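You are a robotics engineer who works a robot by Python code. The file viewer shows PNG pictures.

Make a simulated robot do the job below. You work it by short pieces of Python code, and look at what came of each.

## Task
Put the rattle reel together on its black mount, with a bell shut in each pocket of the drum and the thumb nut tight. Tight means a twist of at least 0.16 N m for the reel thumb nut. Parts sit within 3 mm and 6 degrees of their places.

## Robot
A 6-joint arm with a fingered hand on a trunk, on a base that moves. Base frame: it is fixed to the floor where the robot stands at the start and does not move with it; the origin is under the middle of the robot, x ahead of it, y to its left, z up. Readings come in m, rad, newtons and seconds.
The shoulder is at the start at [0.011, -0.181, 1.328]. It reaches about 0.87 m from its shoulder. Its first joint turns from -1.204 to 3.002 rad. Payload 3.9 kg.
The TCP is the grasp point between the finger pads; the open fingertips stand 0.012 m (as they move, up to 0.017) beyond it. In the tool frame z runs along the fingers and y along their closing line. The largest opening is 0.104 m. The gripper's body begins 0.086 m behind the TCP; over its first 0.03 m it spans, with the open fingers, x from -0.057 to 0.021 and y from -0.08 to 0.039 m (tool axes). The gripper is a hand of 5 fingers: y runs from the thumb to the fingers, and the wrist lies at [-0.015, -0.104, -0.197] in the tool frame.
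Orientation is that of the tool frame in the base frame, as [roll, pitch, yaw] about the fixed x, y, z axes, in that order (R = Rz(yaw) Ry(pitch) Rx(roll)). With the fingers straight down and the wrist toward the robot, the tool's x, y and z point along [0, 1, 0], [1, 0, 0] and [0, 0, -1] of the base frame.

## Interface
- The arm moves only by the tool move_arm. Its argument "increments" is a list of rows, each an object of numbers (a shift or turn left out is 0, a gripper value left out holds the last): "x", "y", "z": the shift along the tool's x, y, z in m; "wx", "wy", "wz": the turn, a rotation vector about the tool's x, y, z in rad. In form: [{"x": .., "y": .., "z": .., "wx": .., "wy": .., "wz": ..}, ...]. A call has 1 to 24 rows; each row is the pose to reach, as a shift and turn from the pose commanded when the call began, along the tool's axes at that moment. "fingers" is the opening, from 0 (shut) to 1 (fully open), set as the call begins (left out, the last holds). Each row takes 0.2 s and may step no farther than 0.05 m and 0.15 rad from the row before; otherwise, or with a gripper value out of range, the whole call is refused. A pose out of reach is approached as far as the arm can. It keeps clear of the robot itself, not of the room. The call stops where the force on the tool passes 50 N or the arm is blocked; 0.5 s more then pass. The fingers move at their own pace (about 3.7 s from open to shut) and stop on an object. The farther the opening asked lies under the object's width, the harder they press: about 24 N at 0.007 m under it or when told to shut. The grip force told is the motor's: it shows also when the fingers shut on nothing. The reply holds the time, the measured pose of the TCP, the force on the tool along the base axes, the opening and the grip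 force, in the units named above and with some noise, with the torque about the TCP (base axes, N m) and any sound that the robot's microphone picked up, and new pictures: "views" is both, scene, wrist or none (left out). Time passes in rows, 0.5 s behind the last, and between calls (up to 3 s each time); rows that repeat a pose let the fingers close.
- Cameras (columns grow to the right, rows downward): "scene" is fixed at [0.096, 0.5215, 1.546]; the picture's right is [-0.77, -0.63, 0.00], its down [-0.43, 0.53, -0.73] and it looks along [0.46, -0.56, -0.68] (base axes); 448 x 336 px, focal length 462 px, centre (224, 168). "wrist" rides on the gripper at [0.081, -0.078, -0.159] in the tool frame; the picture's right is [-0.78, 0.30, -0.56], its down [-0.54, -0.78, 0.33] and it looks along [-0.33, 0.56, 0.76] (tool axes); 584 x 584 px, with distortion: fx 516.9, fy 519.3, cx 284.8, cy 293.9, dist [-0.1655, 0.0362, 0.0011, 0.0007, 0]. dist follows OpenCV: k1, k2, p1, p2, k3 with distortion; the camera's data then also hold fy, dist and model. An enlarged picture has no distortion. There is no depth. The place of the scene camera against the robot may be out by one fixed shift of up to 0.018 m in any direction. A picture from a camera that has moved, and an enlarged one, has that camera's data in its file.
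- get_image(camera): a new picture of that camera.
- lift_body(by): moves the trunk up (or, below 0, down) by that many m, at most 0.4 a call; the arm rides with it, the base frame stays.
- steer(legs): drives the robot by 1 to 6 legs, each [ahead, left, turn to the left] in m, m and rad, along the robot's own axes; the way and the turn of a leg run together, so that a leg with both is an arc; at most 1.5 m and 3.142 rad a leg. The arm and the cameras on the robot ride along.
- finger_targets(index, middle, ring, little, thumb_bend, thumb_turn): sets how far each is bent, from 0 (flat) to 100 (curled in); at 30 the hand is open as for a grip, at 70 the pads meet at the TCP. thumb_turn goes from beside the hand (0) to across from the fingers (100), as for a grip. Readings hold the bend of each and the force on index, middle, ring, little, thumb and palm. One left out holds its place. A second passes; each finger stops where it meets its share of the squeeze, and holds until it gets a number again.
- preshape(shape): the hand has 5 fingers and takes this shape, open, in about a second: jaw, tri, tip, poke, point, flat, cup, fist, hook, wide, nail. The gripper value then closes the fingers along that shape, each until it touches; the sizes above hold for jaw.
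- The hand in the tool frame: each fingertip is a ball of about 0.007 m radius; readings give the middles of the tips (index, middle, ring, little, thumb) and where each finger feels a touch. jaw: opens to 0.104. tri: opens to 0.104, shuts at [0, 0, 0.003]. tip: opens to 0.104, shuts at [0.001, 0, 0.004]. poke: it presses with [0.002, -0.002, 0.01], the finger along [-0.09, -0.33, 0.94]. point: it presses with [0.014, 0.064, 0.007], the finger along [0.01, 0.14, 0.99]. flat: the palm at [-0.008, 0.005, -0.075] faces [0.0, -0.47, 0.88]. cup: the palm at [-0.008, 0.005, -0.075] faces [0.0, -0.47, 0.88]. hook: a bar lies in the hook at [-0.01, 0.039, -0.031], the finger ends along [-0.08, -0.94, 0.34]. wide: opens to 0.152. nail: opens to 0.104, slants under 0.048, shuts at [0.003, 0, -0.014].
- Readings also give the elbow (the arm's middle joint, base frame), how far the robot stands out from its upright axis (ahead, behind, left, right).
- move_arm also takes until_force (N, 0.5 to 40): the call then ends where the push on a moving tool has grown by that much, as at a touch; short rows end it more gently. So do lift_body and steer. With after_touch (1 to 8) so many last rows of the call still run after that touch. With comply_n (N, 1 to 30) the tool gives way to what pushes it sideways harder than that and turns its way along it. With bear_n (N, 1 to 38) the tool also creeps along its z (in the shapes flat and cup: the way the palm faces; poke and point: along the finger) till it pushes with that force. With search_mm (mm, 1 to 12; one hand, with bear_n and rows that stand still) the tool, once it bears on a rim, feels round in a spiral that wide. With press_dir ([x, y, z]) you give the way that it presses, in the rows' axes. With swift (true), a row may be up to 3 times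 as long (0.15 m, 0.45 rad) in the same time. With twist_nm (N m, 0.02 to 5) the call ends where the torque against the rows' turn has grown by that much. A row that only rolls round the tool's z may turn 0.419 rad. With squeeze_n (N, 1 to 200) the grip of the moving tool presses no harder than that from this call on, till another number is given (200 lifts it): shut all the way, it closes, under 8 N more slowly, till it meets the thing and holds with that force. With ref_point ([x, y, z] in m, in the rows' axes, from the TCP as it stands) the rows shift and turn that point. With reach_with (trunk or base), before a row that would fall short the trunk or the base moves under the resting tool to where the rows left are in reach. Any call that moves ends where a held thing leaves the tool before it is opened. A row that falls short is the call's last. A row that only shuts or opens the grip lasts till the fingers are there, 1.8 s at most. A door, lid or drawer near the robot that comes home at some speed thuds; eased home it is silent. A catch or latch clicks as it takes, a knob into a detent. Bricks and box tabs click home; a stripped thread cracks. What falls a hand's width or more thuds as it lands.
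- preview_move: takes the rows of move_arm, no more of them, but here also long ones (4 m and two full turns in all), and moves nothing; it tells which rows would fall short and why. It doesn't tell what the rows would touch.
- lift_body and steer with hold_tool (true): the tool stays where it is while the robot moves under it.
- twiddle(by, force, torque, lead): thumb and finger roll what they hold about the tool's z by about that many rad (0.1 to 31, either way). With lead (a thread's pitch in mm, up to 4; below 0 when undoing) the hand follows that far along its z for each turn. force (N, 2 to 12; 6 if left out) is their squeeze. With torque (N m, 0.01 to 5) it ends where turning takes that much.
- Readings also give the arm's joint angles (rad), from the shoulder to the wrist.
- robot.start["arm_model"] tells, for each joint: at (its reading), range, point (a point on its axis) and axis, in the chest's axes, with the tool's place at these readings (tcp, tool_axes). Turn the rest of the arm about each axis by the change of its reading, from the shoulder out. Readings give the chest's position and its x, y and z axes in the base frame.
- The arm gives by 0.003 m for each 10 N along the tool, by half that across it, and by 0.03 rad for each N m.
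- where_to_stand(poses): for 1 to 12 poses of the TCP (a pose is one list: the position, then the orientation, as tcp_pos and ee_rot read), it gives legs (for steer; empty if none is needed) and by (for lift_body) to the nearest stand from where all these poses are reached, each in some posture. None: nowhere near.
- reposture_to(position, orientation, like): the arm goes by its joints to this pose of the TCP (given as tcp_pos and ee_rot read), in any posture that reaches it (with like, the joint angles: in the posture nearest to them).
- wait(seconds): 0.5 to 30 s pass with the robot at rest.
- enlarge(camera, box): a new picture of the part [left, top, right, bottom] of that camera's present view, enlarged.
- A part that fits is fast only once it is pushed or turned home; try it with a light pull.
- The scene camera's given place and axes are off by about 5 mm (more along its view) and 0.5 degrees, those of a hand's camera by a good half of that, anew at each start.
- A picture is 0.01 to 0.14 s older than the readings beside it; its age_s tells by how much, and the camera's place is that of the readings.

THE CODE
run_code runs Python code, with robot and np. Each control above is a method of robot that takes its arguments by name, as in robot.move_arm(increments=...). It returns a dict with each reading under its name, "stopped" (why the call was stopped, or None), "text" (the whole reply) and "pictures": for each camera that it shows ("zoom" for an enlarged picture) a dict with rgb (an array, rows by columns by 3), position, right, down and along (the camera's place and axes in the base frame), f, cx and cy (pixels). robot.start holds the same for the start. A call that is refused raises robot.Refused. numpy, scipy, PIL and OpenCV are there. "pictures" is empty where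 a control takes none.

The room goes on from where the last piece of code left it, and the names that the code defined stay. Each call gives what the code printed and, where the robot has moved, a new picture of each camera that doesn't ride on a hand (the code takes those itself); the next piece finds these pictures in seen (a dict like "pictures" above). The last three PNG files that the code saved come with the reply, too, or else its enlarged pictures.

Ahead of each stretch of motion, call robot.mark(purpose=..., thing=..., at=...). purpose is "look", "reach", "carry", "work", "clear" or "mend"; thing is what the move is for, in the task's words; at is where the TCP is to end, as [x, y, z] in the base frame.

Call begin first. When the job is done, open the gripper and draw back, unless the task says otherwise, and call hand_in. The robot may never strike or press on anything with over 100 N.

Request:
begin()

```text
The code runs in /workdir/runs/start0.
clock: 0.0
tcp_pos: [0.4722, -0.3377, 0.9395]
ee_rot: [-3.141, -0.002, 1.569]
contact_force: [0.2, -0.1, -0.5]
ft_torque: [0.01, -0.01, 0.01]
opening: 0.104
grasp_force: 0.0
shape: jaw
bend: [30.0, 30.0, 30.0, 30.0, 30.0, 97.0]
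finger forces: [0.0, 0.1, 0.0, 0.1, 0.0, 0.0]
fingertips: [[0.0063, 0.0581, 0.0031], [-0.0112, 0.0594, 0.0043], [-0.0275, 0.0594, 0.0004], [-0.0428, 0.0564, -0.0189], [0.0001, -0.0597, 0.0019]]
joint angles: [0.113, 0.431, 0.0, 1.915, 0.375, -1.353, 0.145]
elbow: [0.0721, -0.3202, 1.0319]
trunk travel left (down, up): [-0.43, 0.027]
robot x, y, heading: [-0.0008, 0.0039, 0.002]
stands out: [0.548, 0.284, 0.284, 0.401]
chest position: [-0.0295, -0.0025, 1.3274]
chest axes: [[1.0, 0.0, -0.003], [0.0, 1.0, 0.0029], [0.003, -0.0029, 1.0]]
at 0 s; pictures: scene
```

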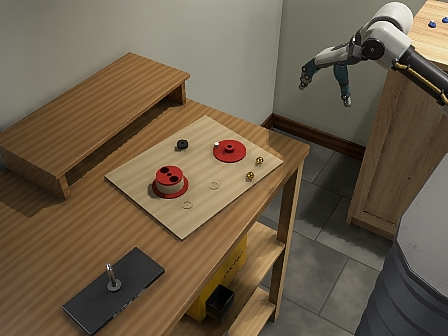

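```python
from PIL import Image
import cv2
print(robot.start.keys())
print(robot.start['arm_model'])
def save(p,name):
    Image.fromarray(np.asarray(p['rgb']).astype(np.uint8)).save(name)
r=robot.enlarge(camera='scene',box=[135,120,285,232]);save(r['pictures']['zoom'],'a.png')
print({k:v for k,v in r['pictures']['zoom'].items() if k!='rgb'}, r['pictures']['zoom']['rgb'].shape)
r=robot.enlarge(camera='scene',box=[55,240,175,336]);save(r['pictures']['zoom'],'b.png')
r=robot.get_image(camera='wrist');save(r['pictures']['wrist'],'c.png')
print({k:v for k,v in r['pictures']['wrist'].items() if k!='rgb'})
print({k:v for k,v in robot.start['pictures']['scene'].items() if k!='rgb'})
```

```text
dict_keys(['stopped', 'text', 'clock', 'tcp_pos', 'ee_rot', 'contact_force', 'ft_torque', 'opening', 'grasp_force', 'shape', 'bend', 'finger forces', 'fingertips', 'joint angles', 'elbow', 'trunk travel left (down, up)', 'robot x, y, heading', 'stands out', 'chest position', 'chest axes', 'pictures', 'arm_model'])
{'at': [0.1131, 0.43179, 0.0, 1.91498, 0.37594, -1.35298, 0.14434], 'range': [[-1.15192, 2.96706], [-0.40143, 2.56563], [0.0, 0.0], [0.03491, 2.51327], [-2.86234, 2.86234], [-2.00713, 2.00713], [-3.00197, 3.00197]], 'point': [[0.0395, -0.1077, 0.0014], [0.0395, -0.1774, 0.0016], [0.0497, -0.2192, -0.0879], [0.1032, -0.3168, -0.2932], [0.2034, -0.3148, -0.2776], [0.3961, -0.3465, -0.1873], [0.4293, -0.3467, -0.2311]], 'axis': [[0.0, -1.0, 0.0029], [-0.9936, -0.0003, -0.1133], [0.0, 0.0, 0.0], [-0.0474, -0.907, 0.4185], [0.9005, 0.1424, 0.4108], [0.1146, -0.9892, 0.0918], [0.6041, -0.004, -0.7969]], 'slides': [False, False, False, False, False, False, False], 'tcp': [0.5011, -0.3325, -0.3843], 'tool_axes': [[0.0001, 1.0, -0.005], [1.0, 0.0, 0.0029], [0.0029, -0.005, -1.0]]}
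{'position': array([0.096 , 0.5215, 1.546 ]), 'right': array([-0.7742, -0.6329,  0.    ]), 'down': array([-0.4327,  0.5293, -0.7298]), 'along': array([ 0.4619, -0.565 , -0.6837]), 'f': 1378.6, 'cx': 265.8, 'cy': 144.1, 'age_s': 0.025} (336, 448, 3)
{'position': array([ 0.3925, -0.2577,  1.0973]), 'right': array([ 0.2971, -0.7765,  0.5556]), 'down': array([-0.7769, -0.5349, -0.3321]), 'along': array([ 0.5551, -0.333 , -0.7622]), 'f': 516.9, 'cx': 284.8, 'cy': 293.9, 'fy': 519.3, 'dist': array([-0.1655,  0.0362,  0.0011,  0.0007,  0.    ]), 'model': 'radial', 'age_s': 0.042}
{'position': array([0.096 , 0.5215, 1.546 ]), 'right': array([-0.7742, -0.6329,  0.    ]), 'down': array([-0.4327,  0.5293, -0.7298]), 'along': array([ 0.4619, -0.565 , -0.6837]), 'f': 461.6, 'cx': 224.0, 'cy': 168.0, 'age_s': 0.025}
at 0 s; pictures: a.png, b.png, c.png
```

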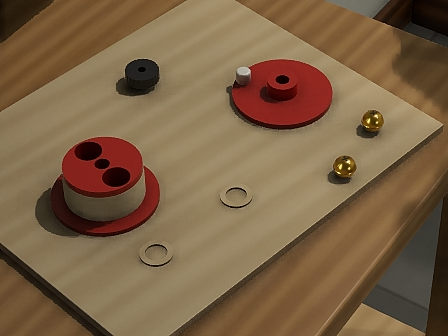

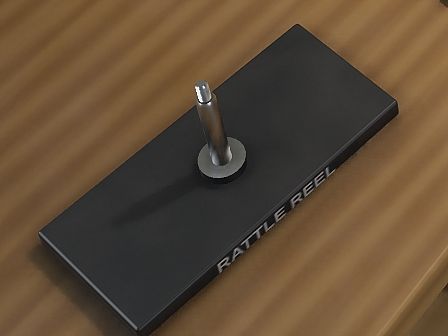

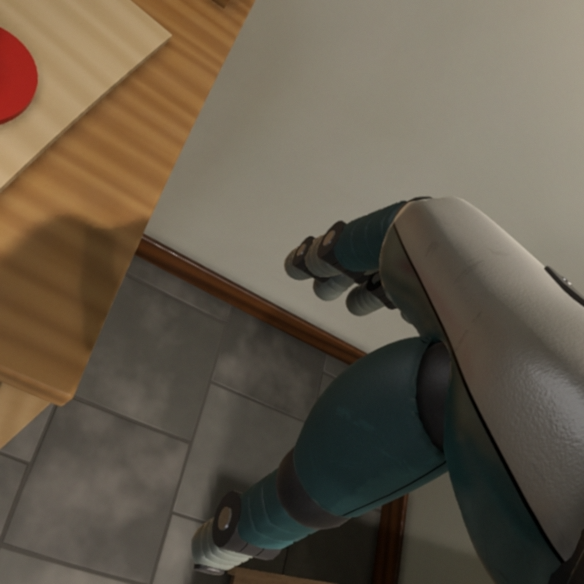

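```python
def zoom(cam,box,name=None,scale=2):
    r=robot.enlarge(camera=cam,box=box);p=r['pictures']['zoom']
    if name:
        im=Image.fromarray(np.asarray(p['rgb']).astype(np.uint8))
        im=im.resize((im.width*scale,im.height*scale),Image.BICUBIC); im.save(name)
    return p
z1=zoom('scene',[140,155,215,211],'a.png')
z2=zoom('scene',[200,132,275,188],'b.png')
z3=zoom('scene',[80,250,150,302],'c.png')
for z in (z1,z2,z3): print(z['f'],z['cx'],z['cy'],z['rgb'].shape)
```

```text
2757.1 501.8 78.4 (336, 448, 3)
2757.1 143.4 215.8 (336, 448, 3)
2954.1 921.6 -523.2 (336, 448, 3)
at 0 s; pictures: a.png, b.png, c.png
```

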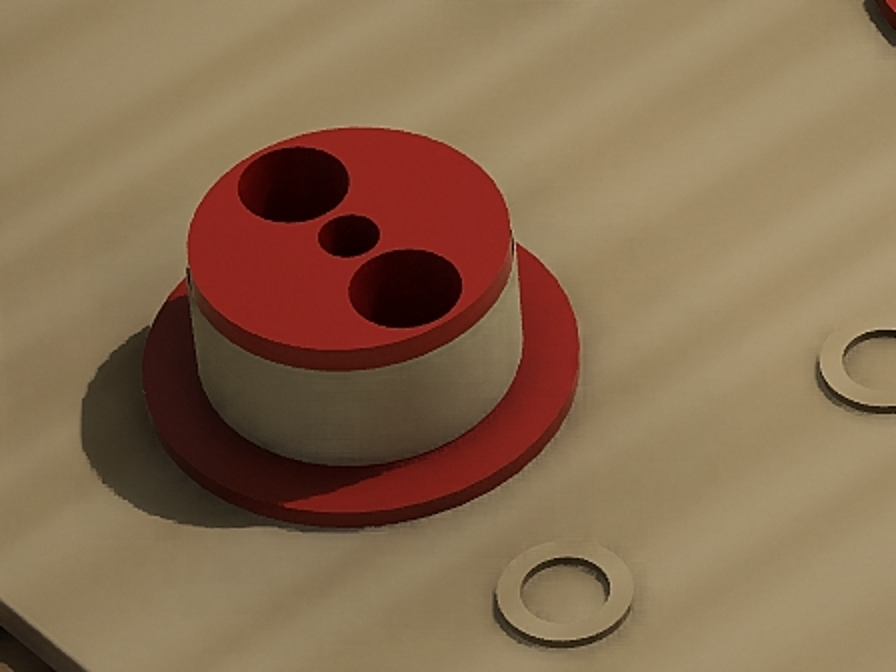

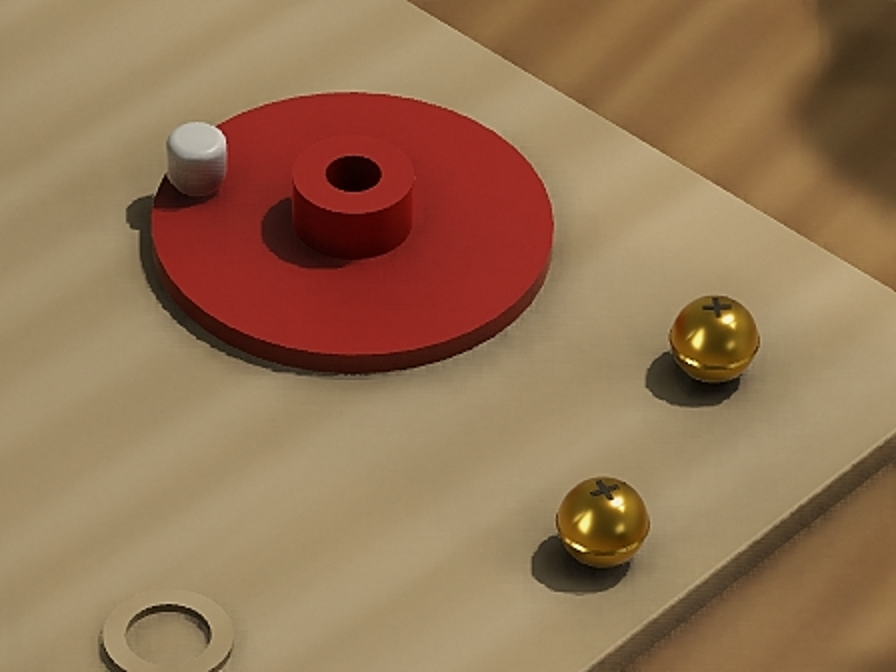

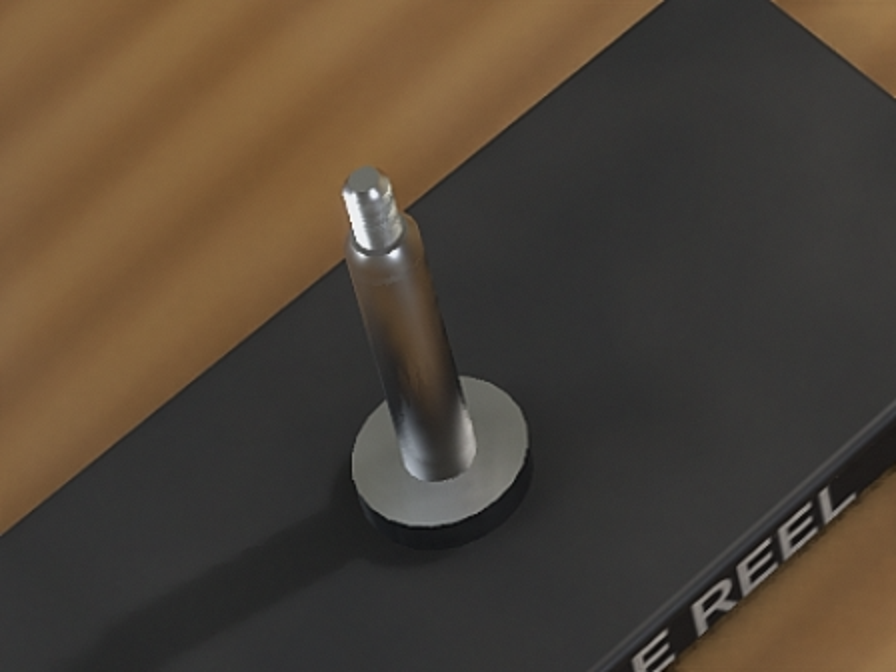

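```python
from scipy.spatial.transform import Rotation as Rot
from scipy.optimize import least_squares
def ray(p,u,v):
    if 'dist' in p and p.get('dist') is not None:
        K=np.array([[p['f'],0,p['cx']],[0,p.get('fy',p['f']),p['cy']],[0,0,1.]])
        xy=cv2.undistortPointsIter(np.array([[[u,v]]],float),K,np.array(p['dist'],float),None,None,(3,50,1e-9))[0,0]
    else: xy=np.array([(u-p['cx'])/p['f'],(v-p['cy'])/p.get('fy',p['f'])])
    d=xy[0]*np.array(p['right'])+xy[1]*np.array(p['down'])+np.array(p['along'])
    return np.array(p['position'],float),d/np.linalg.norm(d)
def proj(p,X):
    X=np.atleast_2d(X)-np.array(p['position'])
    x=X@np.array(p['right']);y=X@np.array(p['down']);z=X@np.array(p['along'])
    x=x/z;y=y/z
    if 'dist' in p and p.get('dist') is not None:
        k1,k2,p1,p2,k3=p['dist'];r2=x*x+y*y;f=1+k1*r2+k2*r2**2+k3*r2**3
        x,y=x*f+2*p1*x*y+p2*(r2+2*x*x),y*f+p1*(r2+2*y*y)+2*p2*x*y
    return np.stack([x*p['f']+p['cx'],y*p.get('fy',p['f'])+p['cy']],1)
def onz(p,u,v,z):
    o,d=ray(p,u,v);return o+d*(z-o[2])/d[2]
def tri(rays):
    A=np.zeros((3,3));b=np.zeros(3)
    for o,d in rays:
        M=np.eye(3)-np.outer(d,d);A+=M;b+=M@o
    X=np.linalg.solve(A,b)
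    return X,[np.linalg.norm(np.cross(X-o,d)) for o,d in rays]
np.set_printoptions(precision=4,suppress=True)
z4=zoom('scene',[245,125,320,181],'a.png')
z5=zoom('wrist',[0,0,200,200],'b.png',scale=1)
z6=zoom('scene',[150,118,225,174],'c.png')
print(z5['rgb'].shape,z5['f'],z5['cx'],z5['cy'],z5['along'])
```

```text
(584, 584, 3) 1285.3 797.0 818.9 [ 0.5551 -0.333  -0.7622]
at 0 s; pictures: a.png, b.png, c.png
```

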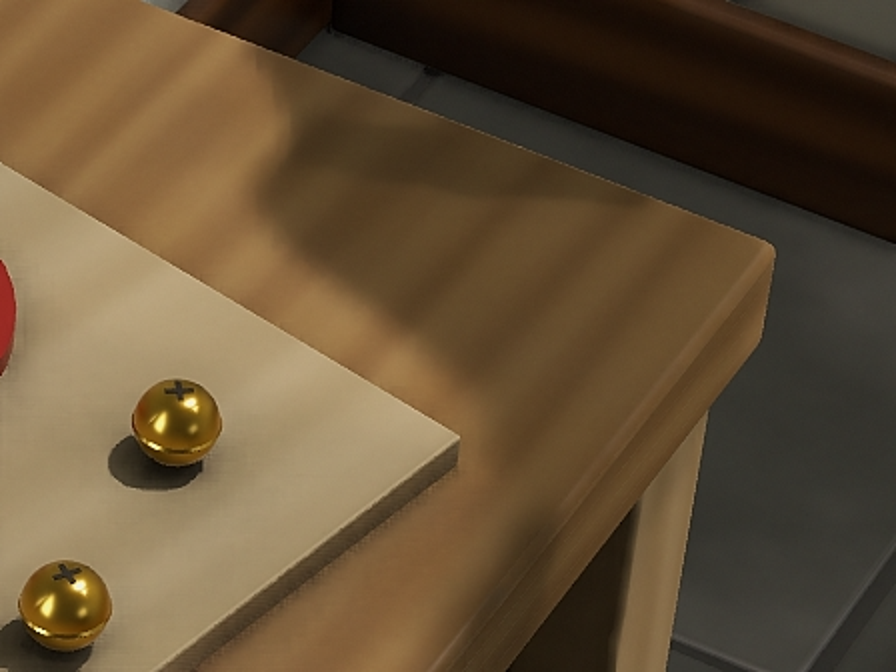

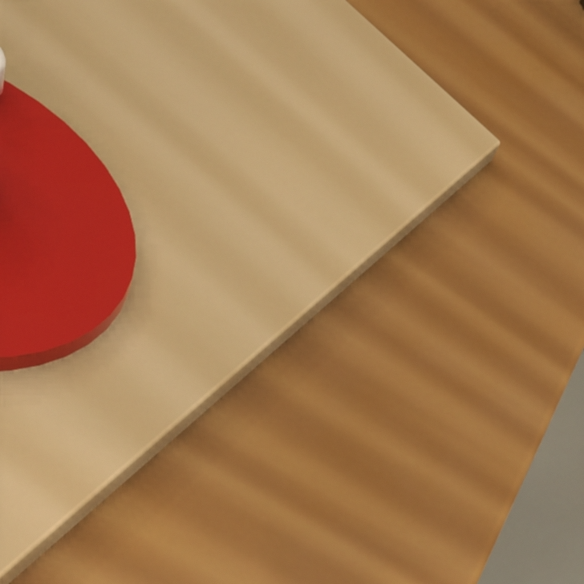

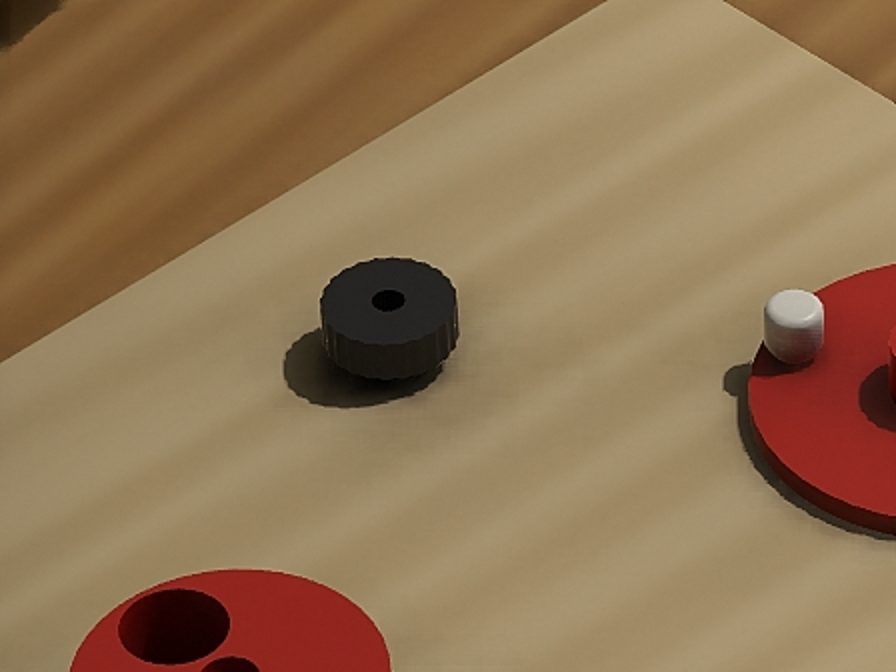

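```python
S0=robot.start['pictures']['scene']
W0=robot.get_image(camera='wrist')['pictures']['wrist']
z7=zoom('scene',[170,95,245,151],'a.png')
z8=zoom('wrist',[0,320,160,480],'b.png',scale=1)
print(tri([ray(S0,206,115.3),ray(z5,500,143)]))
print(tri([ray(z4,773/2,245/2),ray(W0,72,395)]))
```

```text
(array([ 0.7515, -0.2074,  0.8144]), [np.float64(0.0033592558773097004), np.float64(0.0033592558773098326)])
(array([ 0.4741, -0.2855,  0.8081]), [np.float64(0.007939928408819468), np.float64(0.007939928408819609)])
at 0 s; pictures: a.png, b.png
```

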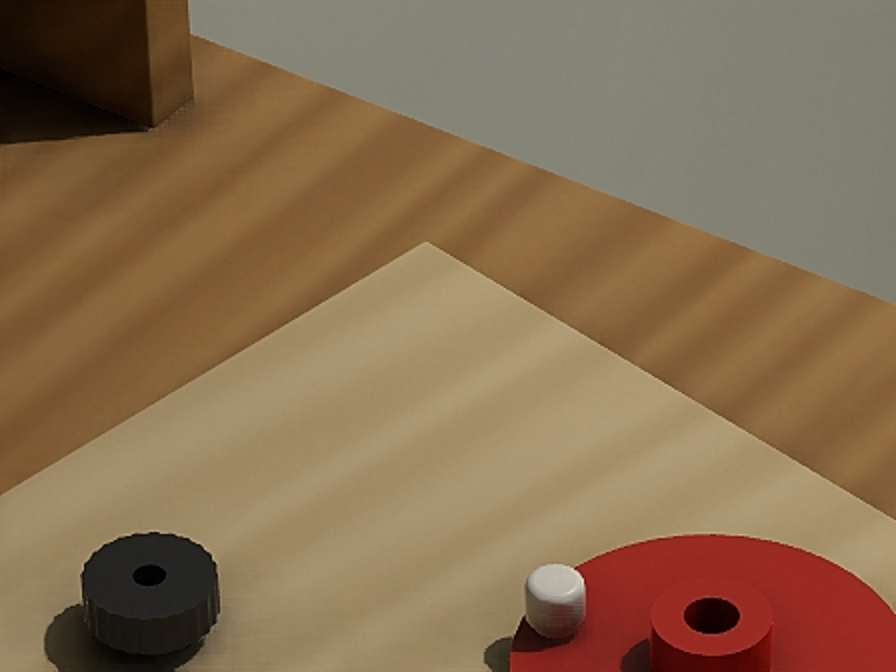

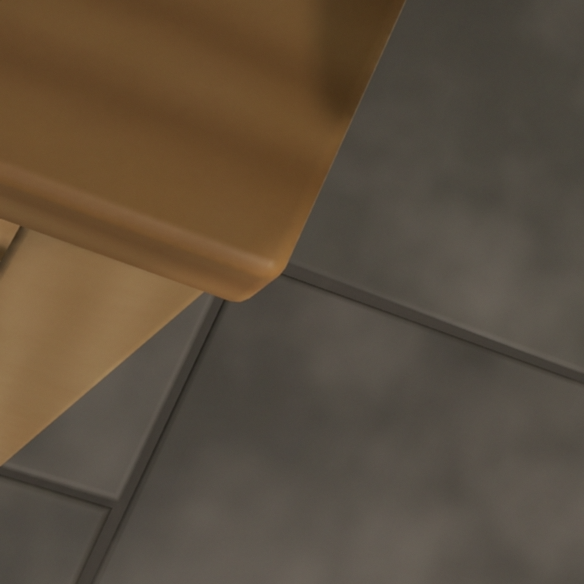

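```python
print(tri([ray(z7,427/2,241/2),ray(z5,500,143)]))
print(tri([ray(z4,770/2,247/2),ray(z8,275,266)]))
zb=0.812
def circ(p,pts,z,s=2):
    P=np.array([onz(p,u/s,v/s,z) for u,v in pts])
    f=lambda q: np.hypot(P[:,0]-q[0],P[:,1]-q[1])-q[2]
    q=least_squares(f,[*P[:,:2].mean(0),0.02]).x
    return q
print('board',[onz(S0,u,v,zb) for u,v in [(206,115),(283.5,161),(181.5,238),(104.5,176)]])
print('flange',circ(z1,[(143,365),(579,345),(350,513),(480,482),(230,482)],zb+0.004))
for h in (0.03,0.035,0.04): print('drumtop',h,circ(z1,[(188,245),(512,230),(355,127),(345,351)],zb+h))
h=0.035
print('hole',circ(z1,[(318,237),(380,235),(349,214),(349,258)],zb+h))
print('p1',circ(z1,[(238,186),(349,183),(294,147),(294,222)],zb+h))
print('p2',circ(z1,[(348,290),(462,287),(405,250),(405,328)],zb+h))
print('ring',circ(z1,[(496,595),(634,590),(566,541),(564,642)],zb+.002),circ(z1,[(520,592),(610,590),(566,557),(564,625)],zb+.002))
print('cover',circ(z2,[(152,222),(554,222),(352,92),(352,355)],zb+.004))
for h in (0.015,0.018,0.02):print('hub',h,circ(z2,[(293,175),(415,175),(354,135),(354,214)],zb+h),circ(z2,[(326,174),(382,174),(354,155),(354,192)],zb+h))
print('knob',onz(z2,197/2,140/2,zb+0.02), onz(z2,197/2,180/2,zb+0.004))
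for u,v in [(714,339),(603,523)]:
    X=onz(z2,u/2,v/2,zb+0.009);print('bell',X,46*np.linalg.norm(X-S0['position'])/z2['f'])
print('nut',circ(z6,[(321,303),(458,300),(390,257),(389,346)],zb+.016))
zt=zb-0.008
print('mount',[onz(S0,u,v,zt+0.012) for u,v in [(135,247),(165,270),(92,335),(62,306)]])
print('collar',circ(z3,[(352,458),(529,445),(435,527),(465,376),(385,402)],zt+0.02))
for h in (0.07,0.08,0.09):print('tip',h,onz(z3,364/2,181/2,zt+h))
```

```text
(array([ 0.7522, -0.2074,  0.8144]), [np.float64(0.0037985294518536384), np.float64(0.0037985294518536163)])
(array([ 0.4739, -0.2849,  0.8078]), [np.float64(0.008400289830565108), np.float64(0.008400289830565115)])
board [array([ 0.7589, -0.214 ,  0.812 ]), array([ 0.4983, -0.1928,  0.812 ]), array([0.528 , 0.1274, 0.812 ]), array([0.7862, 0.1083, 0.812 ])]
flange [0.6477 0.0352 0.0405]
drumtop 0.03 [0.651  0.0324 0.0297]
drumtop 0.035 [0.6471 0.0359 0.0295]
drumtop 0.04 [0.6432 0.0393 0.0293]
hole [0.6474 0.0359 0.0057]
p1 [0.6649 0.0325 0.0102]
p2 [0.6299 0.0394 0.0102]
ring [0.5793 0.0544 0.0123] [0.5794 0.0543 0.0081]
cover [ 0.6184 -0.1386  0.0405]
hub 0.015 [ 0.6191 -0.1397  0.0122] [ 0.6193 -0.1399  0.0057]
hub 0.018 [ 0.617  -0.137   0.0122] [ 0.6171 -0.1371  0.0056]
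hub 0.02 [ 0.6155 -0.1351  0.0121] [ 0.6156 -0.1353  0.0056]
knob [ 0.6465 -0.1234  0.832 ] [ 0.6507 -0.1282  0.816 ]
bell [ 0.5378 -0.1511  0.821 ] 0.018071634755883213
bell [ 0.5236 -0.0959  0.821 ] 0.01741558271854
nut [ 0.7141 -0.0767  0.0139]
mount [array([0.5809, 0.2034, 0.816 ]), array([0.4979, 0.2043, 0.816 ]), array([0.5017, 0.3732, 0.816 ]), array([0.5851, 0.372 , 0.816 ])]
collar [0.5415 0.2882 0.0123]
tip 0.07 [0.5512 0.2829 0.874 ]
tip 0.08 [0.5444 0.2865 0.884 ]
tip 0.09 [0.5377 0.29   0.894 ]
at 0 s; pictures: none, as the robot has not moved
```

```python
AM=robot.start['arm_model']
def Rdown(a): # a: turn to the left of the default
    return Rot.from_euler('xyz',[np.pi,0,np.pi/2+a]).as_matrix()
def fk(q):
    R=np.eye(3);t=np.zeros(3);pts=[]
    for i in range(7):
        ax=np.array(AM['axis'][i]);pt=np.array(AM['point'][i]);pts.append(R@pt+t)
        if np.linalg.norm(ax)<.5: continue
        Ri=Rot.from_rotvec(ax/np.linalg.norm(ax)*(q[i]-AM['at'][i])).as_matrix()
        t=R@(pt-Ri@pt)+t;R=R@Ri
    return R@np.array(AM['tcp'])+t,R@np.array(AM['tool_axes']).T,pts
idx=[0,1,3,4,5,6]
lo=np.array(AM['range'])[idx,0];hi=np.array(AM['range'])[idx,1]
def ik(P,R,chest,q0=None):
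    q0=np.array(AM['at'] if q0 is None else q0)
    def f(x):
        q=np.zeros(7);q[idx]=x;p,r,_=fk(q)
        return np.r_[p+chest-P,0.2*Rot.from_matrix(r@R.T).as_rotvec()]
    s=least_squares(f,q0[idx],bounds=(lo,hi))
    return s.x,np.linalg.norm(s.fun)
ch=np.array(robot.start['chest position'])
T={'drum':(0.647,0.036,0.835),'b1':(0.538,-0.151,0.82),'b2':(0.524,-0.096,.82),'cover':(0.618,-0.139,.825),'nut':(0.714,-0.077,.825),'mlow':(0.541,0.288,.845),'mhigh':(0.541,0.288,.95)}
for off in [(0,0,0),(0,0,-0.15),(0.08,0.2,-0.08),(0.1,0.25,-0.1)]:
    print(off)
    for k,P in T.items():
        for a in (0,0.5):
            x,e=ik(np.array(P),Rdown(a),ch+off);print('  ',k,a,x.round(2),round(e,4))
for a in (0,0.3,0.6):
    print(robot.where_to_stand(poses=[[*P,np.pi,0,np.pi/2+a] for P in T.values()])['text'])
```

```text
(0, 0, 0)
   drum 0 [ 0.96 -0.39  0.05 -0.8  -0.52  0.86] 0.0041
   drum 0.5 [ 0.98 -0.34  0.18 -0.04 -0.55 -0.25] 0.005
   b1 0 [ 0.28 -0.18  1.36 -0.2  -1.    0.04] 0.0
   b1 0.5 [ 0.33 -0.06  1.37  0.26 -1.13 -0.54] 0.0
   b2 0 [ 0.24 -0.32  1.37 -0.35 -0.97  0.08] 0.0
   b2 0.5 [ 0.29 -0.2   1.41  0.12 -1.12 -0.52] 0.0
   cover 0 [ 0.56 -0.17  0.93 -0.22 -0.86  0.13] 0.0
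   cover 0.5 [ 0.64 -0.07  0.9   0.28 -0.97 -0.56] 0.0
   nut 0 [ 0.98 -0.21  0.1  -0.5  -0.4   0.53] 0.0359
   nut 0.5 [ 1.   -0.16  0.22  0.25 -0.53 -0.55] 0.0423
   mlow 0 [ 0.96 -0.4   0.03  2.86  0.31 -2.68] 0.1112
   mlow 0.5 [ 0.92 -0.4   0.03  2.86  0.19 -3.  ] 0.107
   mhigh 0 [ 1.17 -0.4   0.03  0.72 -0.67 -0.31] 0.1947
   mhigh 0.5 [ 1.17 -0.4   0.03  0.93 -0.72 -0.87] 0.1553
(0, 0, -0.15)
   drum 0 [ 0.9  -0.4   0.78 -0.31 -1.14  0.28] 0.0341
   drum 0.5 [ 0.84 -0.4   0.94 -0.09 -1.19 -0.27] 0.0024
   b1 0 [ 0.38 -0.24  1.71 -0.23 -1.45 -0.03] 0.0
   b1 0.5 [ 0.43 -0.08  1.72  0.22 -1.57 -0.42] 0.0
   b2 0 [ 0.35 -0.4   1.71 -0.37 -1.42 -0.05] 0.005
   b2 0.5 [ 0.4  -0.26  1.75  0.04 -1.57 -0.46] 0.0
   cover 0 [ 0.61 -0.21  1.35 -0.21 -1.32  0.05] 0.0
   cover 0.5 [ 0.67 -0.09  1.33  0.21 -1.42 -0.44] 0.0
   nut 0 [ 1.03 -0.25  0.53 -0.28 -0.95  0.26] 0.0
   nut 0.5 [ 1.18 -0.16  0.33  0.21 -0.92 -0.44] 0.0
   mlow 0 [ 1.27 -0.4   0.03  0.65 -0.81 -0.15] 0.201
   mlow 0.5 [ 1.27 -0.4   0.03  0.87 -0.84 -0.73] 0.1621
   mhigh 0 [ 1.49 -0.4   0.03  0.6  -1.07  0.06] 0.2097
   mhigh 0.5 [ 1.48 -0.4   0.03  0.8  -1.06 -0.49] 0.1725
(0.08, 0.2, -0.08)
   drum 0 [ 0.4  -0.17  1.5  -0.17 -1.26  0.01] 0.0
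   drum 0.5 [ 0.46 -0.03  1.49  0.27 -1.37 -0.47] 0.0
   b1 0 [ 0.03  0.47  1.85  0.41 -1.21  0.13] 0.0
   b1 0.5 [ 0.09  0.61  1.76  0.88 -1.21 -0.4 ] 0.0
   b2 0 [ 0.01  0.28  1.95  0.24 -1.29  0.11] 0.0
   b2 0.5 [ 0.04  0.47  1.9   0.72 -1.29 -0.34] 0.0
   cover 0 [ 0.31  0.31  1.56  0.32 -1.23 -0.  ] 0.0
   cover 0.5 [ 0.39  0.42  1.45  0.74 -1.3  -0.55] 0.0
   nut 0 [ 0.63  0.1   1.11  0.12 -1.1  -0.05] 0.0
   nut 0.5 [ 0.74  0.2   0.97  0.53 -1.19 -0.66] 0.0
   mlow 0 [ 0.32 -0.4   1.55  0.05 -1.39 -0.05] 0.1271
   mlow 0.5 [ 0.32 -0.4   1.58  0.23 -1.45 -0.49] 0.0917
   mhigh 0 [ 0.49 -0.4   1.7   0.08 -1.74  0.05] 0.1413
   mhigh 0.5 [ 0.47 -0.4   1.74  0.27 -1.76 -0.35] 0.1062
(0.1, 0.25, -0.1)
   drum 0 [ 0.36 -0.04  1.65 -0.04 -1.36 -0.  ] 0.0
   drum 0.5 [ 0.41  0.11  1.62  0.41 -1.45 -0.44] 0.0
   b1 0 [-0.07  0.72  1.89  0.6  -1.11  0.23] 0.0
   b1 0.5 [-0.    0.85  1.77  1.09 -1.1  -0.39] 0.0
   b2 0 [-0.09  0.56  2.01  0.43 -1.23  0.24] 0.0
   b2 0.5 [-0.06  0.75  1.94  0.93 -1.15 -0.27] 0.0
   cover 0 [ 0.26  0.49  1.62  0.48 -1.23  0.02] 0.0
   cover 0.5 [ 0.35  0.58  1.49  0.9  -1.3  -0.55] 0.0
   nut 0 [ 0.59  0.22  1.23  0.24 -1.18 -0.08] 0.0
   nut 0.5 [ 0.7   0.31  1.08  0.63 -1.27 -0.66] 0.0
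   mlow 0 [ 0.23 -0.4   1.79 -0.   -1.51 -0.08] 0.1079
   mlow 0.5 [ 0.23 -0.4   1.81  0.17 -1.57 -0.51] 0.0729
   mhigh 0 [ 0.43 -0.4   1.92  0.01 -1.87  0.01] 0.1196
   mhigh 0.5 [ 0.42 -0.4   1.95  0.2  -1.89 -0.36] 0.0848
legs: [[0.075, -0.075, 0.0], [0.0, 0.0, 1.047]]
by: 0.0
legs: [[0.075, -0.075, 0.0], [0.0, 0.0, 1.047]]
by: 0.0
legs: [[0.075, -0.15, 0.0], [0.0, 0.0, 1.047]]
by: 0.0
at 0 s; pictures: scene
```

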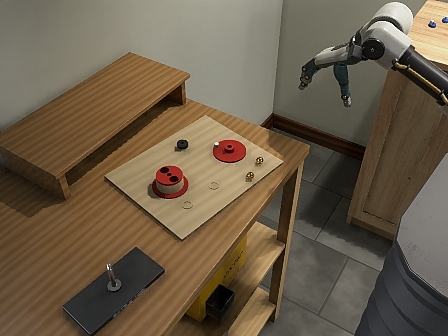

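```python
print('cabinet',onz(S0,348,222,0),onz(S0,392,238,0),'table leg',onz(S0,276,320,0),'edge',onz(S0,155,335,0.805),onz(S0,309,146,0.805))
def ikb(P,R,b,q0=None):
    x,y,h,dz=b;Rz=Rot.from_euler('z',h).as_matrix()
    return ik(Rz.T@(np.array(P)-[x,y,0]),Rz.T@R,ch+[0,0,dz],q0)
for b in [(0.075,-0.075,1.047,0),(0.1,0.0,0.9,-0.03),(0.1,0.1,0.7,-0.03),(0.1,0.2,0.55,-0.03),(0.1,0.1,0.8,0.0),(0.1,0.3,0.4,0.0)]:
    print(b)
    for k,P in T.items():
        s='  %6s'%k
        for a in (0.3,0.8):
            x,e=ikb(P,Rdown(a),b);s+=' %s %s %.3f |'%(a,x.round(2),e)
        print(s)
```

```text
cabinet [ 0.5047 -0.8316 -0.    ] [ 0.3189 -0.8702  0.    ] table leg [ 0.4845 -0.2515  0.    ] edge [0.4252 0.3034 0.805 ] [ 0.4842 -0.2856  0.805 ]
(0.075, -0.075, 1.047, 0)
    drum 0.3 [-0.18  0.49  1.74 -0.03 -1.13  0.95] 0.000 | 0.8 [-0.27  0.68  1.77  0.37 -0.86  0.49] 0.000 |
      b1 0.3 [-1.07  0.88  2.01 -0.38 -0.8   1.84] 0.000 | 0.8 [-1.15  1.06  1.83 -0.71 -0.41  1.96] 0.016 |
      b2 0.3 [-0.82  0.58  2.07 -0.27 -0.95  1.37] 0.000 | 0.8 [-1.    0.89  1.99 -0.28 -0.51  1.34] 0.000 |
   cover 0.3 [-1.03  1.13  1.86 -0.22 -0.7   1.96] 0.000 | 0.8 [-1.15  1.38  1.56 -1.14 -0.26  2.74] 0.011 |
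     nut 0.3 [-0.46  0.89  1.63  0.21 -0.78  1.19] 0.000 | 0.8 [-0.55  1.04  1.59  0.64 -0.43  0.57] 0.000 |
    mlow 0.3 [ 0.37 -0.16  1.23 -0.64 -1.16  0.9 ] 0.000 | 0.8 [ 0.31 -0.07  1.39 -0.25 -1.07  0.3 ] 0.000 |
   mhigh 0.3 [ 0.43 -0.19  1.48 -0.62 -1.44  0.72] 0.000 | 0.8 [ 0.38 -0.09  1.64 -0.24 -1.39  0.22] 0.000 |
(0.1, 0.0, 0.9, -0.03)
    drum 0.3 [-0.27  0.52  1.93  0.03 -1.17  0.86] 0.000 | 0.8 [-0.37  0.77  1.94  0.44 -0.88  0.47] 0.000 |
      b1 0.3 [-1.15  0.96  2.07 -0.45 -0.83  1.84] 0.023 | 0.8 [-1.15  1.05  1.9  -0.61 -0.45  1.7 ] 0.049 |
      b2 0.3 [-1.04  0.84  2.17 -0.33 -0.87  1.59] 0.000 | 0.8 [-1.15  1.08  2.03 -0.51 -0.5   1.63] 0.018 |
   cover 0.3 [-1.15  1.28  1.9  -0.37 -0.72  2.13] 0.022 | 0.8 [-1.15  1.46  1.54 -1.45 -0.25  3.  ] 0.041 |
     nut 0.3 [-0.6   1.04  1.77  0.24 -0.73  1.25] 0.000 | 0.8 [-0.73  1.23  1.7   0.6  -0.3   0.72] 0.000 |
    mlow 0.3 [ 0.21 -0.32  1.52 -0.7  -1.21  0.65] 0.000 | 0.8 [ 0.18 -0.22  1.67 -0.27 -1.2   0.08] 0.000 |
   mhigh 0.3 [ 0.32 -0.39  1.73 -0.73 -1.47  0.47] 0.000 | 0.8 [ 0.3  -0.27  1.87 -0.31 -1.51  0.01] 0.000 |
(0.1, 0.1, 0.7, -0.03)
    drum 0.3 [-0.27  0.58  1.93  0.16 -1.08  0.69] 0.000 | 0.8 [-0.33  0.81  1.91  0.64 -0.84  0.2 ] 0.000 |
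      b1 0.3 [-1.15  1.12  1.89 -0.53 -0.61  1.95] 0.038 | 0.8 [-1.15  1.4   1.57 -1.7  -0.23  3.  ] 0.054 |
      b2 0.3 [-1.15  1.13  2.03 -0.45 -0.68  1.86] 0.012 | 0.8 [-1.15  1.27  1.82 -0.82 -0.27  1.98] 0.033 |
   cover 0.3 [-1.13  1.39  1.69 -0.54 -0.41  2.26] 0.024 | 0.8 [-0.98  1.3   1.52 -0.07  0.16  1.29] 0.028 |
     nut 0.3 [-0.43  0.98  1.69  0.46 -0.68  0.8 ] 0.000 | 0.8 [-0.43  1.13  1.61  1.18 -0.52 -0.11] 0.000 |
    mlow 0.3 [ 0.07 -0.4   1.71 -0.62 -1.16  0.37] 0.002 | 0.8 [ 0.07 -0.27  1.83 -0.18 -1.25 -0.17] 0.000 |
   mhigh 0.3 [ 0.23 -0.4   1.92 -0.55 -1.52  0.21] 0.020 | 0.8 [ 0.2  -0.34  2.03 -0.25 -1.57 -0.23] 0.000 |
(0.1, 0.2, 0.55, -0.03)
    drum 0.3 [-0.31  0.73  1.88  0.36 -0.94  0.58] 0.000 | 0.8 [-0.32  0.92  1.83  0.91 -0.77 -0.06] 0.000 |
      b1 0.3 [-1.15  1.39  1.47 -1.39 -0.26  3.  ] 0.046 | 0.8 [-1.15  1.34  1.46  0.34  0.43  0.79] 0.035 |
      b2 0.3 [-1.15  1.27  1.79 -0.65 -0.44  2.11] 0.031 | 0.8 [-1.06  1.27  1.62  0.03  0.18  1.03] 0.039 |
   cover 0.3 [-0.96  1.33  1.47 -0.45 -0.05  1.99] 0.018 | 0.8 [-0.86  1.57  1.41  2.86 -0.34 -1.49] 0.009 |
     nut 0.3 [-0.28  0.98  1.55  0.76 -0.65  0.36] 0.000 | 0.8 [-0.15  1.04  1.38  1.45 -0.76 -0.61] 0.000 |
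    mlow 0.3 [-0.05 -0.38  1.89 -0.47 -1.18  0.14] 0.000 | 0.8 [-0.03 -0.19  1.97  0.   -1.32 -0.31] 0.000 |
   mhigh 0.3 [ 0.12 -0.4   2.1  -0.46 -1.55  0.01] 0.012 | 0.8 [ 0.12 -0.25  2.18 -0.07 -1.67 -0.33] 0.000 |
(0.1, 0.1, 0.8, 0.0)
    drum 0.3 [-0.43  0.68  1.88  0.12 -0.93  0.91] 0.000 | 0.8 [-0.51  0.89  1.86  0.56 -0.63  0.38] 0.000 |
      b1 0.3 [-1.15  0.99  1.76 -0.67 -0.53  2.07] 0.035 | 0.8 [-1.15  1.11  1.6   0.58  0.27  0.53] 0.052 |
      b2 0.3 [-1.15  0.97  1.92 -0.55 -0.61  1.9 ] 0.010 | 0.8 [-1.15  1.25  1.63 -1.58 -0.22  2.82] 0.029 |
   cover 0.3 [-1.15  1.26  1.59 -0.74 -0.37  2.44] 0.019 | 0.8 [-1.05  1.22  1.5   0.32  0.19  0.9 ] 0.029 |
     nut 0.3 [-0.62  1.03  1.61  0.32 -0.5   1.07] 0.000 | 0.8 [-0.63  1.19  1.56  1.22 -0.29 -0.03] 0.000 |
    mlow 0.3 [ 0.01 -0.29  1.7  -0.59 -1.13  0.51] 0.000 | 0.8 [-0.01 -0.15  1.82 -0.13 -1.16 -0.04] 0.000 |
   mhigh 0.3 [ 0.12 -0.37  1.94 -0.63 -1.42  0.32] 0.000 | 0.8 [ 0.1  -0.19  2.06 -0.16 -1.51 -0.09] 0.000 |
(0.1, 0.3, 0.4, 0.0)
    drum 0.3 [-0.2   0.73  1.67  0.58 -0.82  0.23] 0.000 | 0.8 [-0.11  0.84  1.56  1.16 -0.87 -0.54] 0.000 |
      b1 0.3 [-0.94  1.2   1.41  0.15  0.12  1.14] 0.004 | 0.8 [-0.7   1.35  1.27  2.56 -0.57 -1.55] 0.000 |
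      b2 0.3 [-0.93  1.17  1.53 -0.24 -0.01  1.5 ] 0.009 | 0.8 [-0.87  1.47  1.47  2.79 -0.35 -1.63] 0.000 |
   cover 0.3 [-0.51  1.15  1.42  1.34 -0.37 -0.14] 0.000 | 0.8 [-0.19  1.1   1.1   1.88 -0.85 -1.2 ] 0.000 |
     nut 0.3 [ 0.09  0.83  1.16  1.02 -0.76 -0.3 ] 0.000 | 0.8 [ 0.42  0.82  0.73  1.36 -1.07 -1.2 ] 0.000 |
    mlow 0.3 [-0.13 -0.22  1.92 -0.23 -1.14  0.03] 0.000 | 0.8 [-0.1  -0.01  1.96  0.24 -1.27 -0.4 ] 0.000 |
   mhigh 0.3 [-0.01 -0.3   2.17 -0.29 -1.49 -0.08] 0.000 | 0.8 [ 0.01 -0.02  2.21  0.22 -1.62 -0.32] 0.000 |
at 0 s; pictures: none, as the robot has not moved
```

```python
import itertools,time
def margin(x,e):
    if e>1e-3: return -e
    return min(x[0]-lo[0],x[1]-lo[1],(x[2]-0.3)/2,hi[2]-x[2],(abs(x[4])-0.2),hi[4]-abs(x[4]))
res=[]
t0=time.time()
for h in (0.3,0.45,0.6,0.75,0.9):
  for bx in (0.0,0.05,0.1):
    for by in (-0.1,0,0.1,0.2,0.3):
        b=(bx,by,h,0.0);m=[]
        for k,a in (('mhigh',0.8),('mlow',0.8),('b1',0.0),('cover',0.0),('nut',0.2)):
            m.append(margin(*ikb(T[k],Rdown(a),b)))
            if m[-1]<0.1:break
        res.append((min(m),b,np.round(m,2)))
res.sort(key=lambda r:-r[0])
for r in res[:15]:print(r)
print(time.time()-t0)
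```

```text
(np.float64(0.2838204390512774), (0.0, -0.1, 0.9, 0.0), array([0.28, 0.28, 0.64, 0.68, 0.45]))
(np.float64(0.23936783500802303), (0.0, 0, 0.75, 0.0), array([0.24, 0.26, 0.59, 0.66, 0.44]))
(np.float64(0.23628141414766252), (0.0, 0.1, 0.6, 0.0), array([0.24, 0.27, 0.52, 0.61, 0.38]))
(np.float64(0.22918976421937842), (0.0, 0, 0.9, 0.0), array([0.42, 0.42, 0.23, 0.51, 0.5 ]))
(np.float64(0.2205638647178325), (0.0, 0.2, 0.45, 0.0), array([0.29, 0.31, 0.4 , 0.51, 0.22]))
(np.float64(0.18199051126222834), (0.05, 0.3, 0.3, 0.0), array([0.32, 0.34, 0.3 , 0.47, 0.18]))
(np.float64(0.18128710031783266), (0.05, -0.1, 0.9, 0.0), array([0.18, 0.22, 0.54, 0.71, 0.57]))
(np.float64(0.1797839767677796), (0.05, 0.2, 0.45, 0.0), array([0.18, 0.23, 0.3 , 0.49, 0.42]))
(np.float64(0.1487485182829602), (0.05, 0, 0.9, 0.0), array([0.3 , 0.32, 0.15, 0.34, 0.59]))
(np.float64(0.13623831836184902), (0.0, -0.1, 0.75, 0.0), array([0.14, 0.14, 0.72, 0.63, 0.37]))
(np.float64(0.12840834911701893), (0.0, 0.1, 0.75, 0.0), array([0.43, 0.43, 0.13, 0.41, 0.45]))
(np.float64(0.12116941063416337), (0.05, 0, 0.75, 0.0), array([0.12, 0.17, 0.47, 0.71, 0.57]))
(np.float64(0.11989249489308046), (0.0, 0.2, 0.6, 0.0), array([0.5 , 0.48, 0.12, 0.34, 0.33]))
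(np.float64(0.11349695727221232), (0.05, 0.1, 0.6, 0.0), array([0.11, 0.17, 0.39, 0.58, 0.52]))
(np.float64(0.1102385906732683), (0.1, 0.3, 0.3, 0.0), array([0.22, 0.27, 0.11, 0.41, 0.4 ]))
2.1988911628723145
at 0 s; pictures: none, as the robot has not moved
```

```python
z9=zoom('scene',[55,240,175,330]); z10=zoom('scene',[95,160,215,250]); z11=zoom('scene',[180,160,255,216])
robot.mark(purpose='reach',thing='drum',at=[0.571,0.103,0.94])
r=robot.steer(legs=[[0,0,0.8]])
print(r['text'])
print({k:v for k,v in r['pictures']['scene'].items() if k!='rgb'})
W1=robot.get_image(camera='wrist')['pictures']['wrist'];save(W1,'a.png')
last=r
```

```text
clock: 2.6
tcp_pos: [0.5701, 0.1068, 0.9386]
ee_rot: [-3.14, 0.0, 2.379]
contact_force: [0.0, 0.5, 0.0]
ft_torque: [0.02, 0.01, 0.0]
opening: 0.104
grasp_force: 0.1
shape: jaw
bend: [30.0, 30.0, 30.0, 30.0, 30.0, 97.0]
finger forces: [0.0, 0.1, 0.0, 0.0, 0.0, 0.0]
fingertips: [[0.0063, 0.0581, 0.0031], [-0.0112, 0.0594, 0.0043], [-0.0275, 0.0594, 0.0004], [-0.0428, 0.0564, -0.0189], [0.0001, -0.0597, 0.0019]]
joint angles: [0.113, 0.433, 0.0, 1.915, 0.379, -1.353, 0.145]
elbow: [0.2815, -0.1655, 1.031]
trunk travel left (down, up): [-0.43, 0.027]
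robot x, y, heading: [-0.0006, -0.0022, 0.807]
stands out: [0.547, 0.308, 0.294, 0.401]
chest position: [-0.0166, -0.0231, 1.3279]
chest axes: [[0.6912, 0.7226, -0.0028], [-0.7226, 0.6912, 0.003], [0.0041, 0.0, 1.0]]
{'position': array([0.096 , 0.5215, 1.546 ]), 'right': array([-0.7742, -0.6329,  0.    ]), 'down': array([-0.4327,  0.5293, -0.7298]), 'along': array([ 0.4619, -0.565 , -0.6837]), 'f': 461.6, 'cx': 224.0, 'cy': 168.0, 'age_s': 0.03}
at 3 s; pictures: scene, a.png
```

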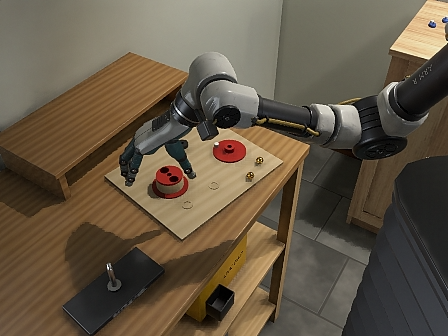

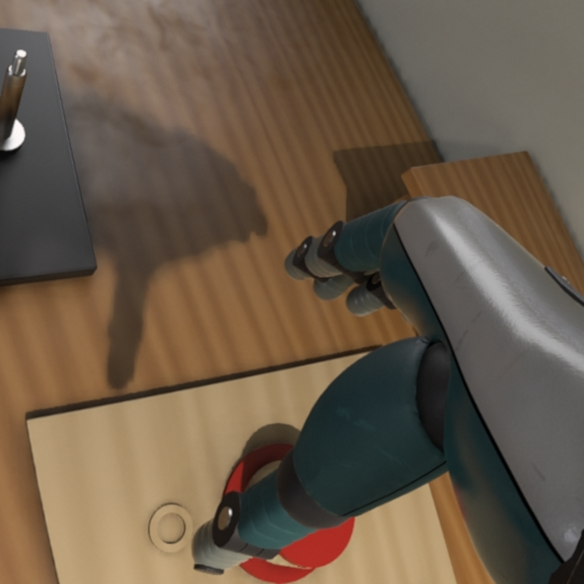

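```python
w1a=zoom('wrist',[0,20,150,170],'a.png',scale=2)
w1b=zoom('wrist',[0,250,190,440],'b.png',scale=2)
w1c=zoom('wrist',[120,400,304,584],'c.png',scale=2)
for p in (W1,w1a,w1b,w1c): print(p['position'],p['along'],p['right'],p['f'],p['cx'],p['cy'])
```

```text
[0.4573 0.1048 1.0975] [ 0.625   0.1712 -0.7616] [ 0.766  -0.3228  0.5559] 516.9 284.8 293.9
[0.4573 0.1048 1.0975] [ 0.625   0.1712 -0.7616] [ 0.766  -0.3228  0.5559] 1676.8 1031.1 990.5
[0.4573 0.1048 1.0975] [ 0.625   0.1712 -0.7616] [ 0.766  -0.3228  0.5559] 1440.9 850.2 140.0
[0.4573 0.1048 1.0975] [ 0.625   0.1712 -0.7616] [ 0.766  -0.3228  0.5559] 1480.5 517.1 -304.7
at 3 s; pictures: a.png, b.png, c.png
```

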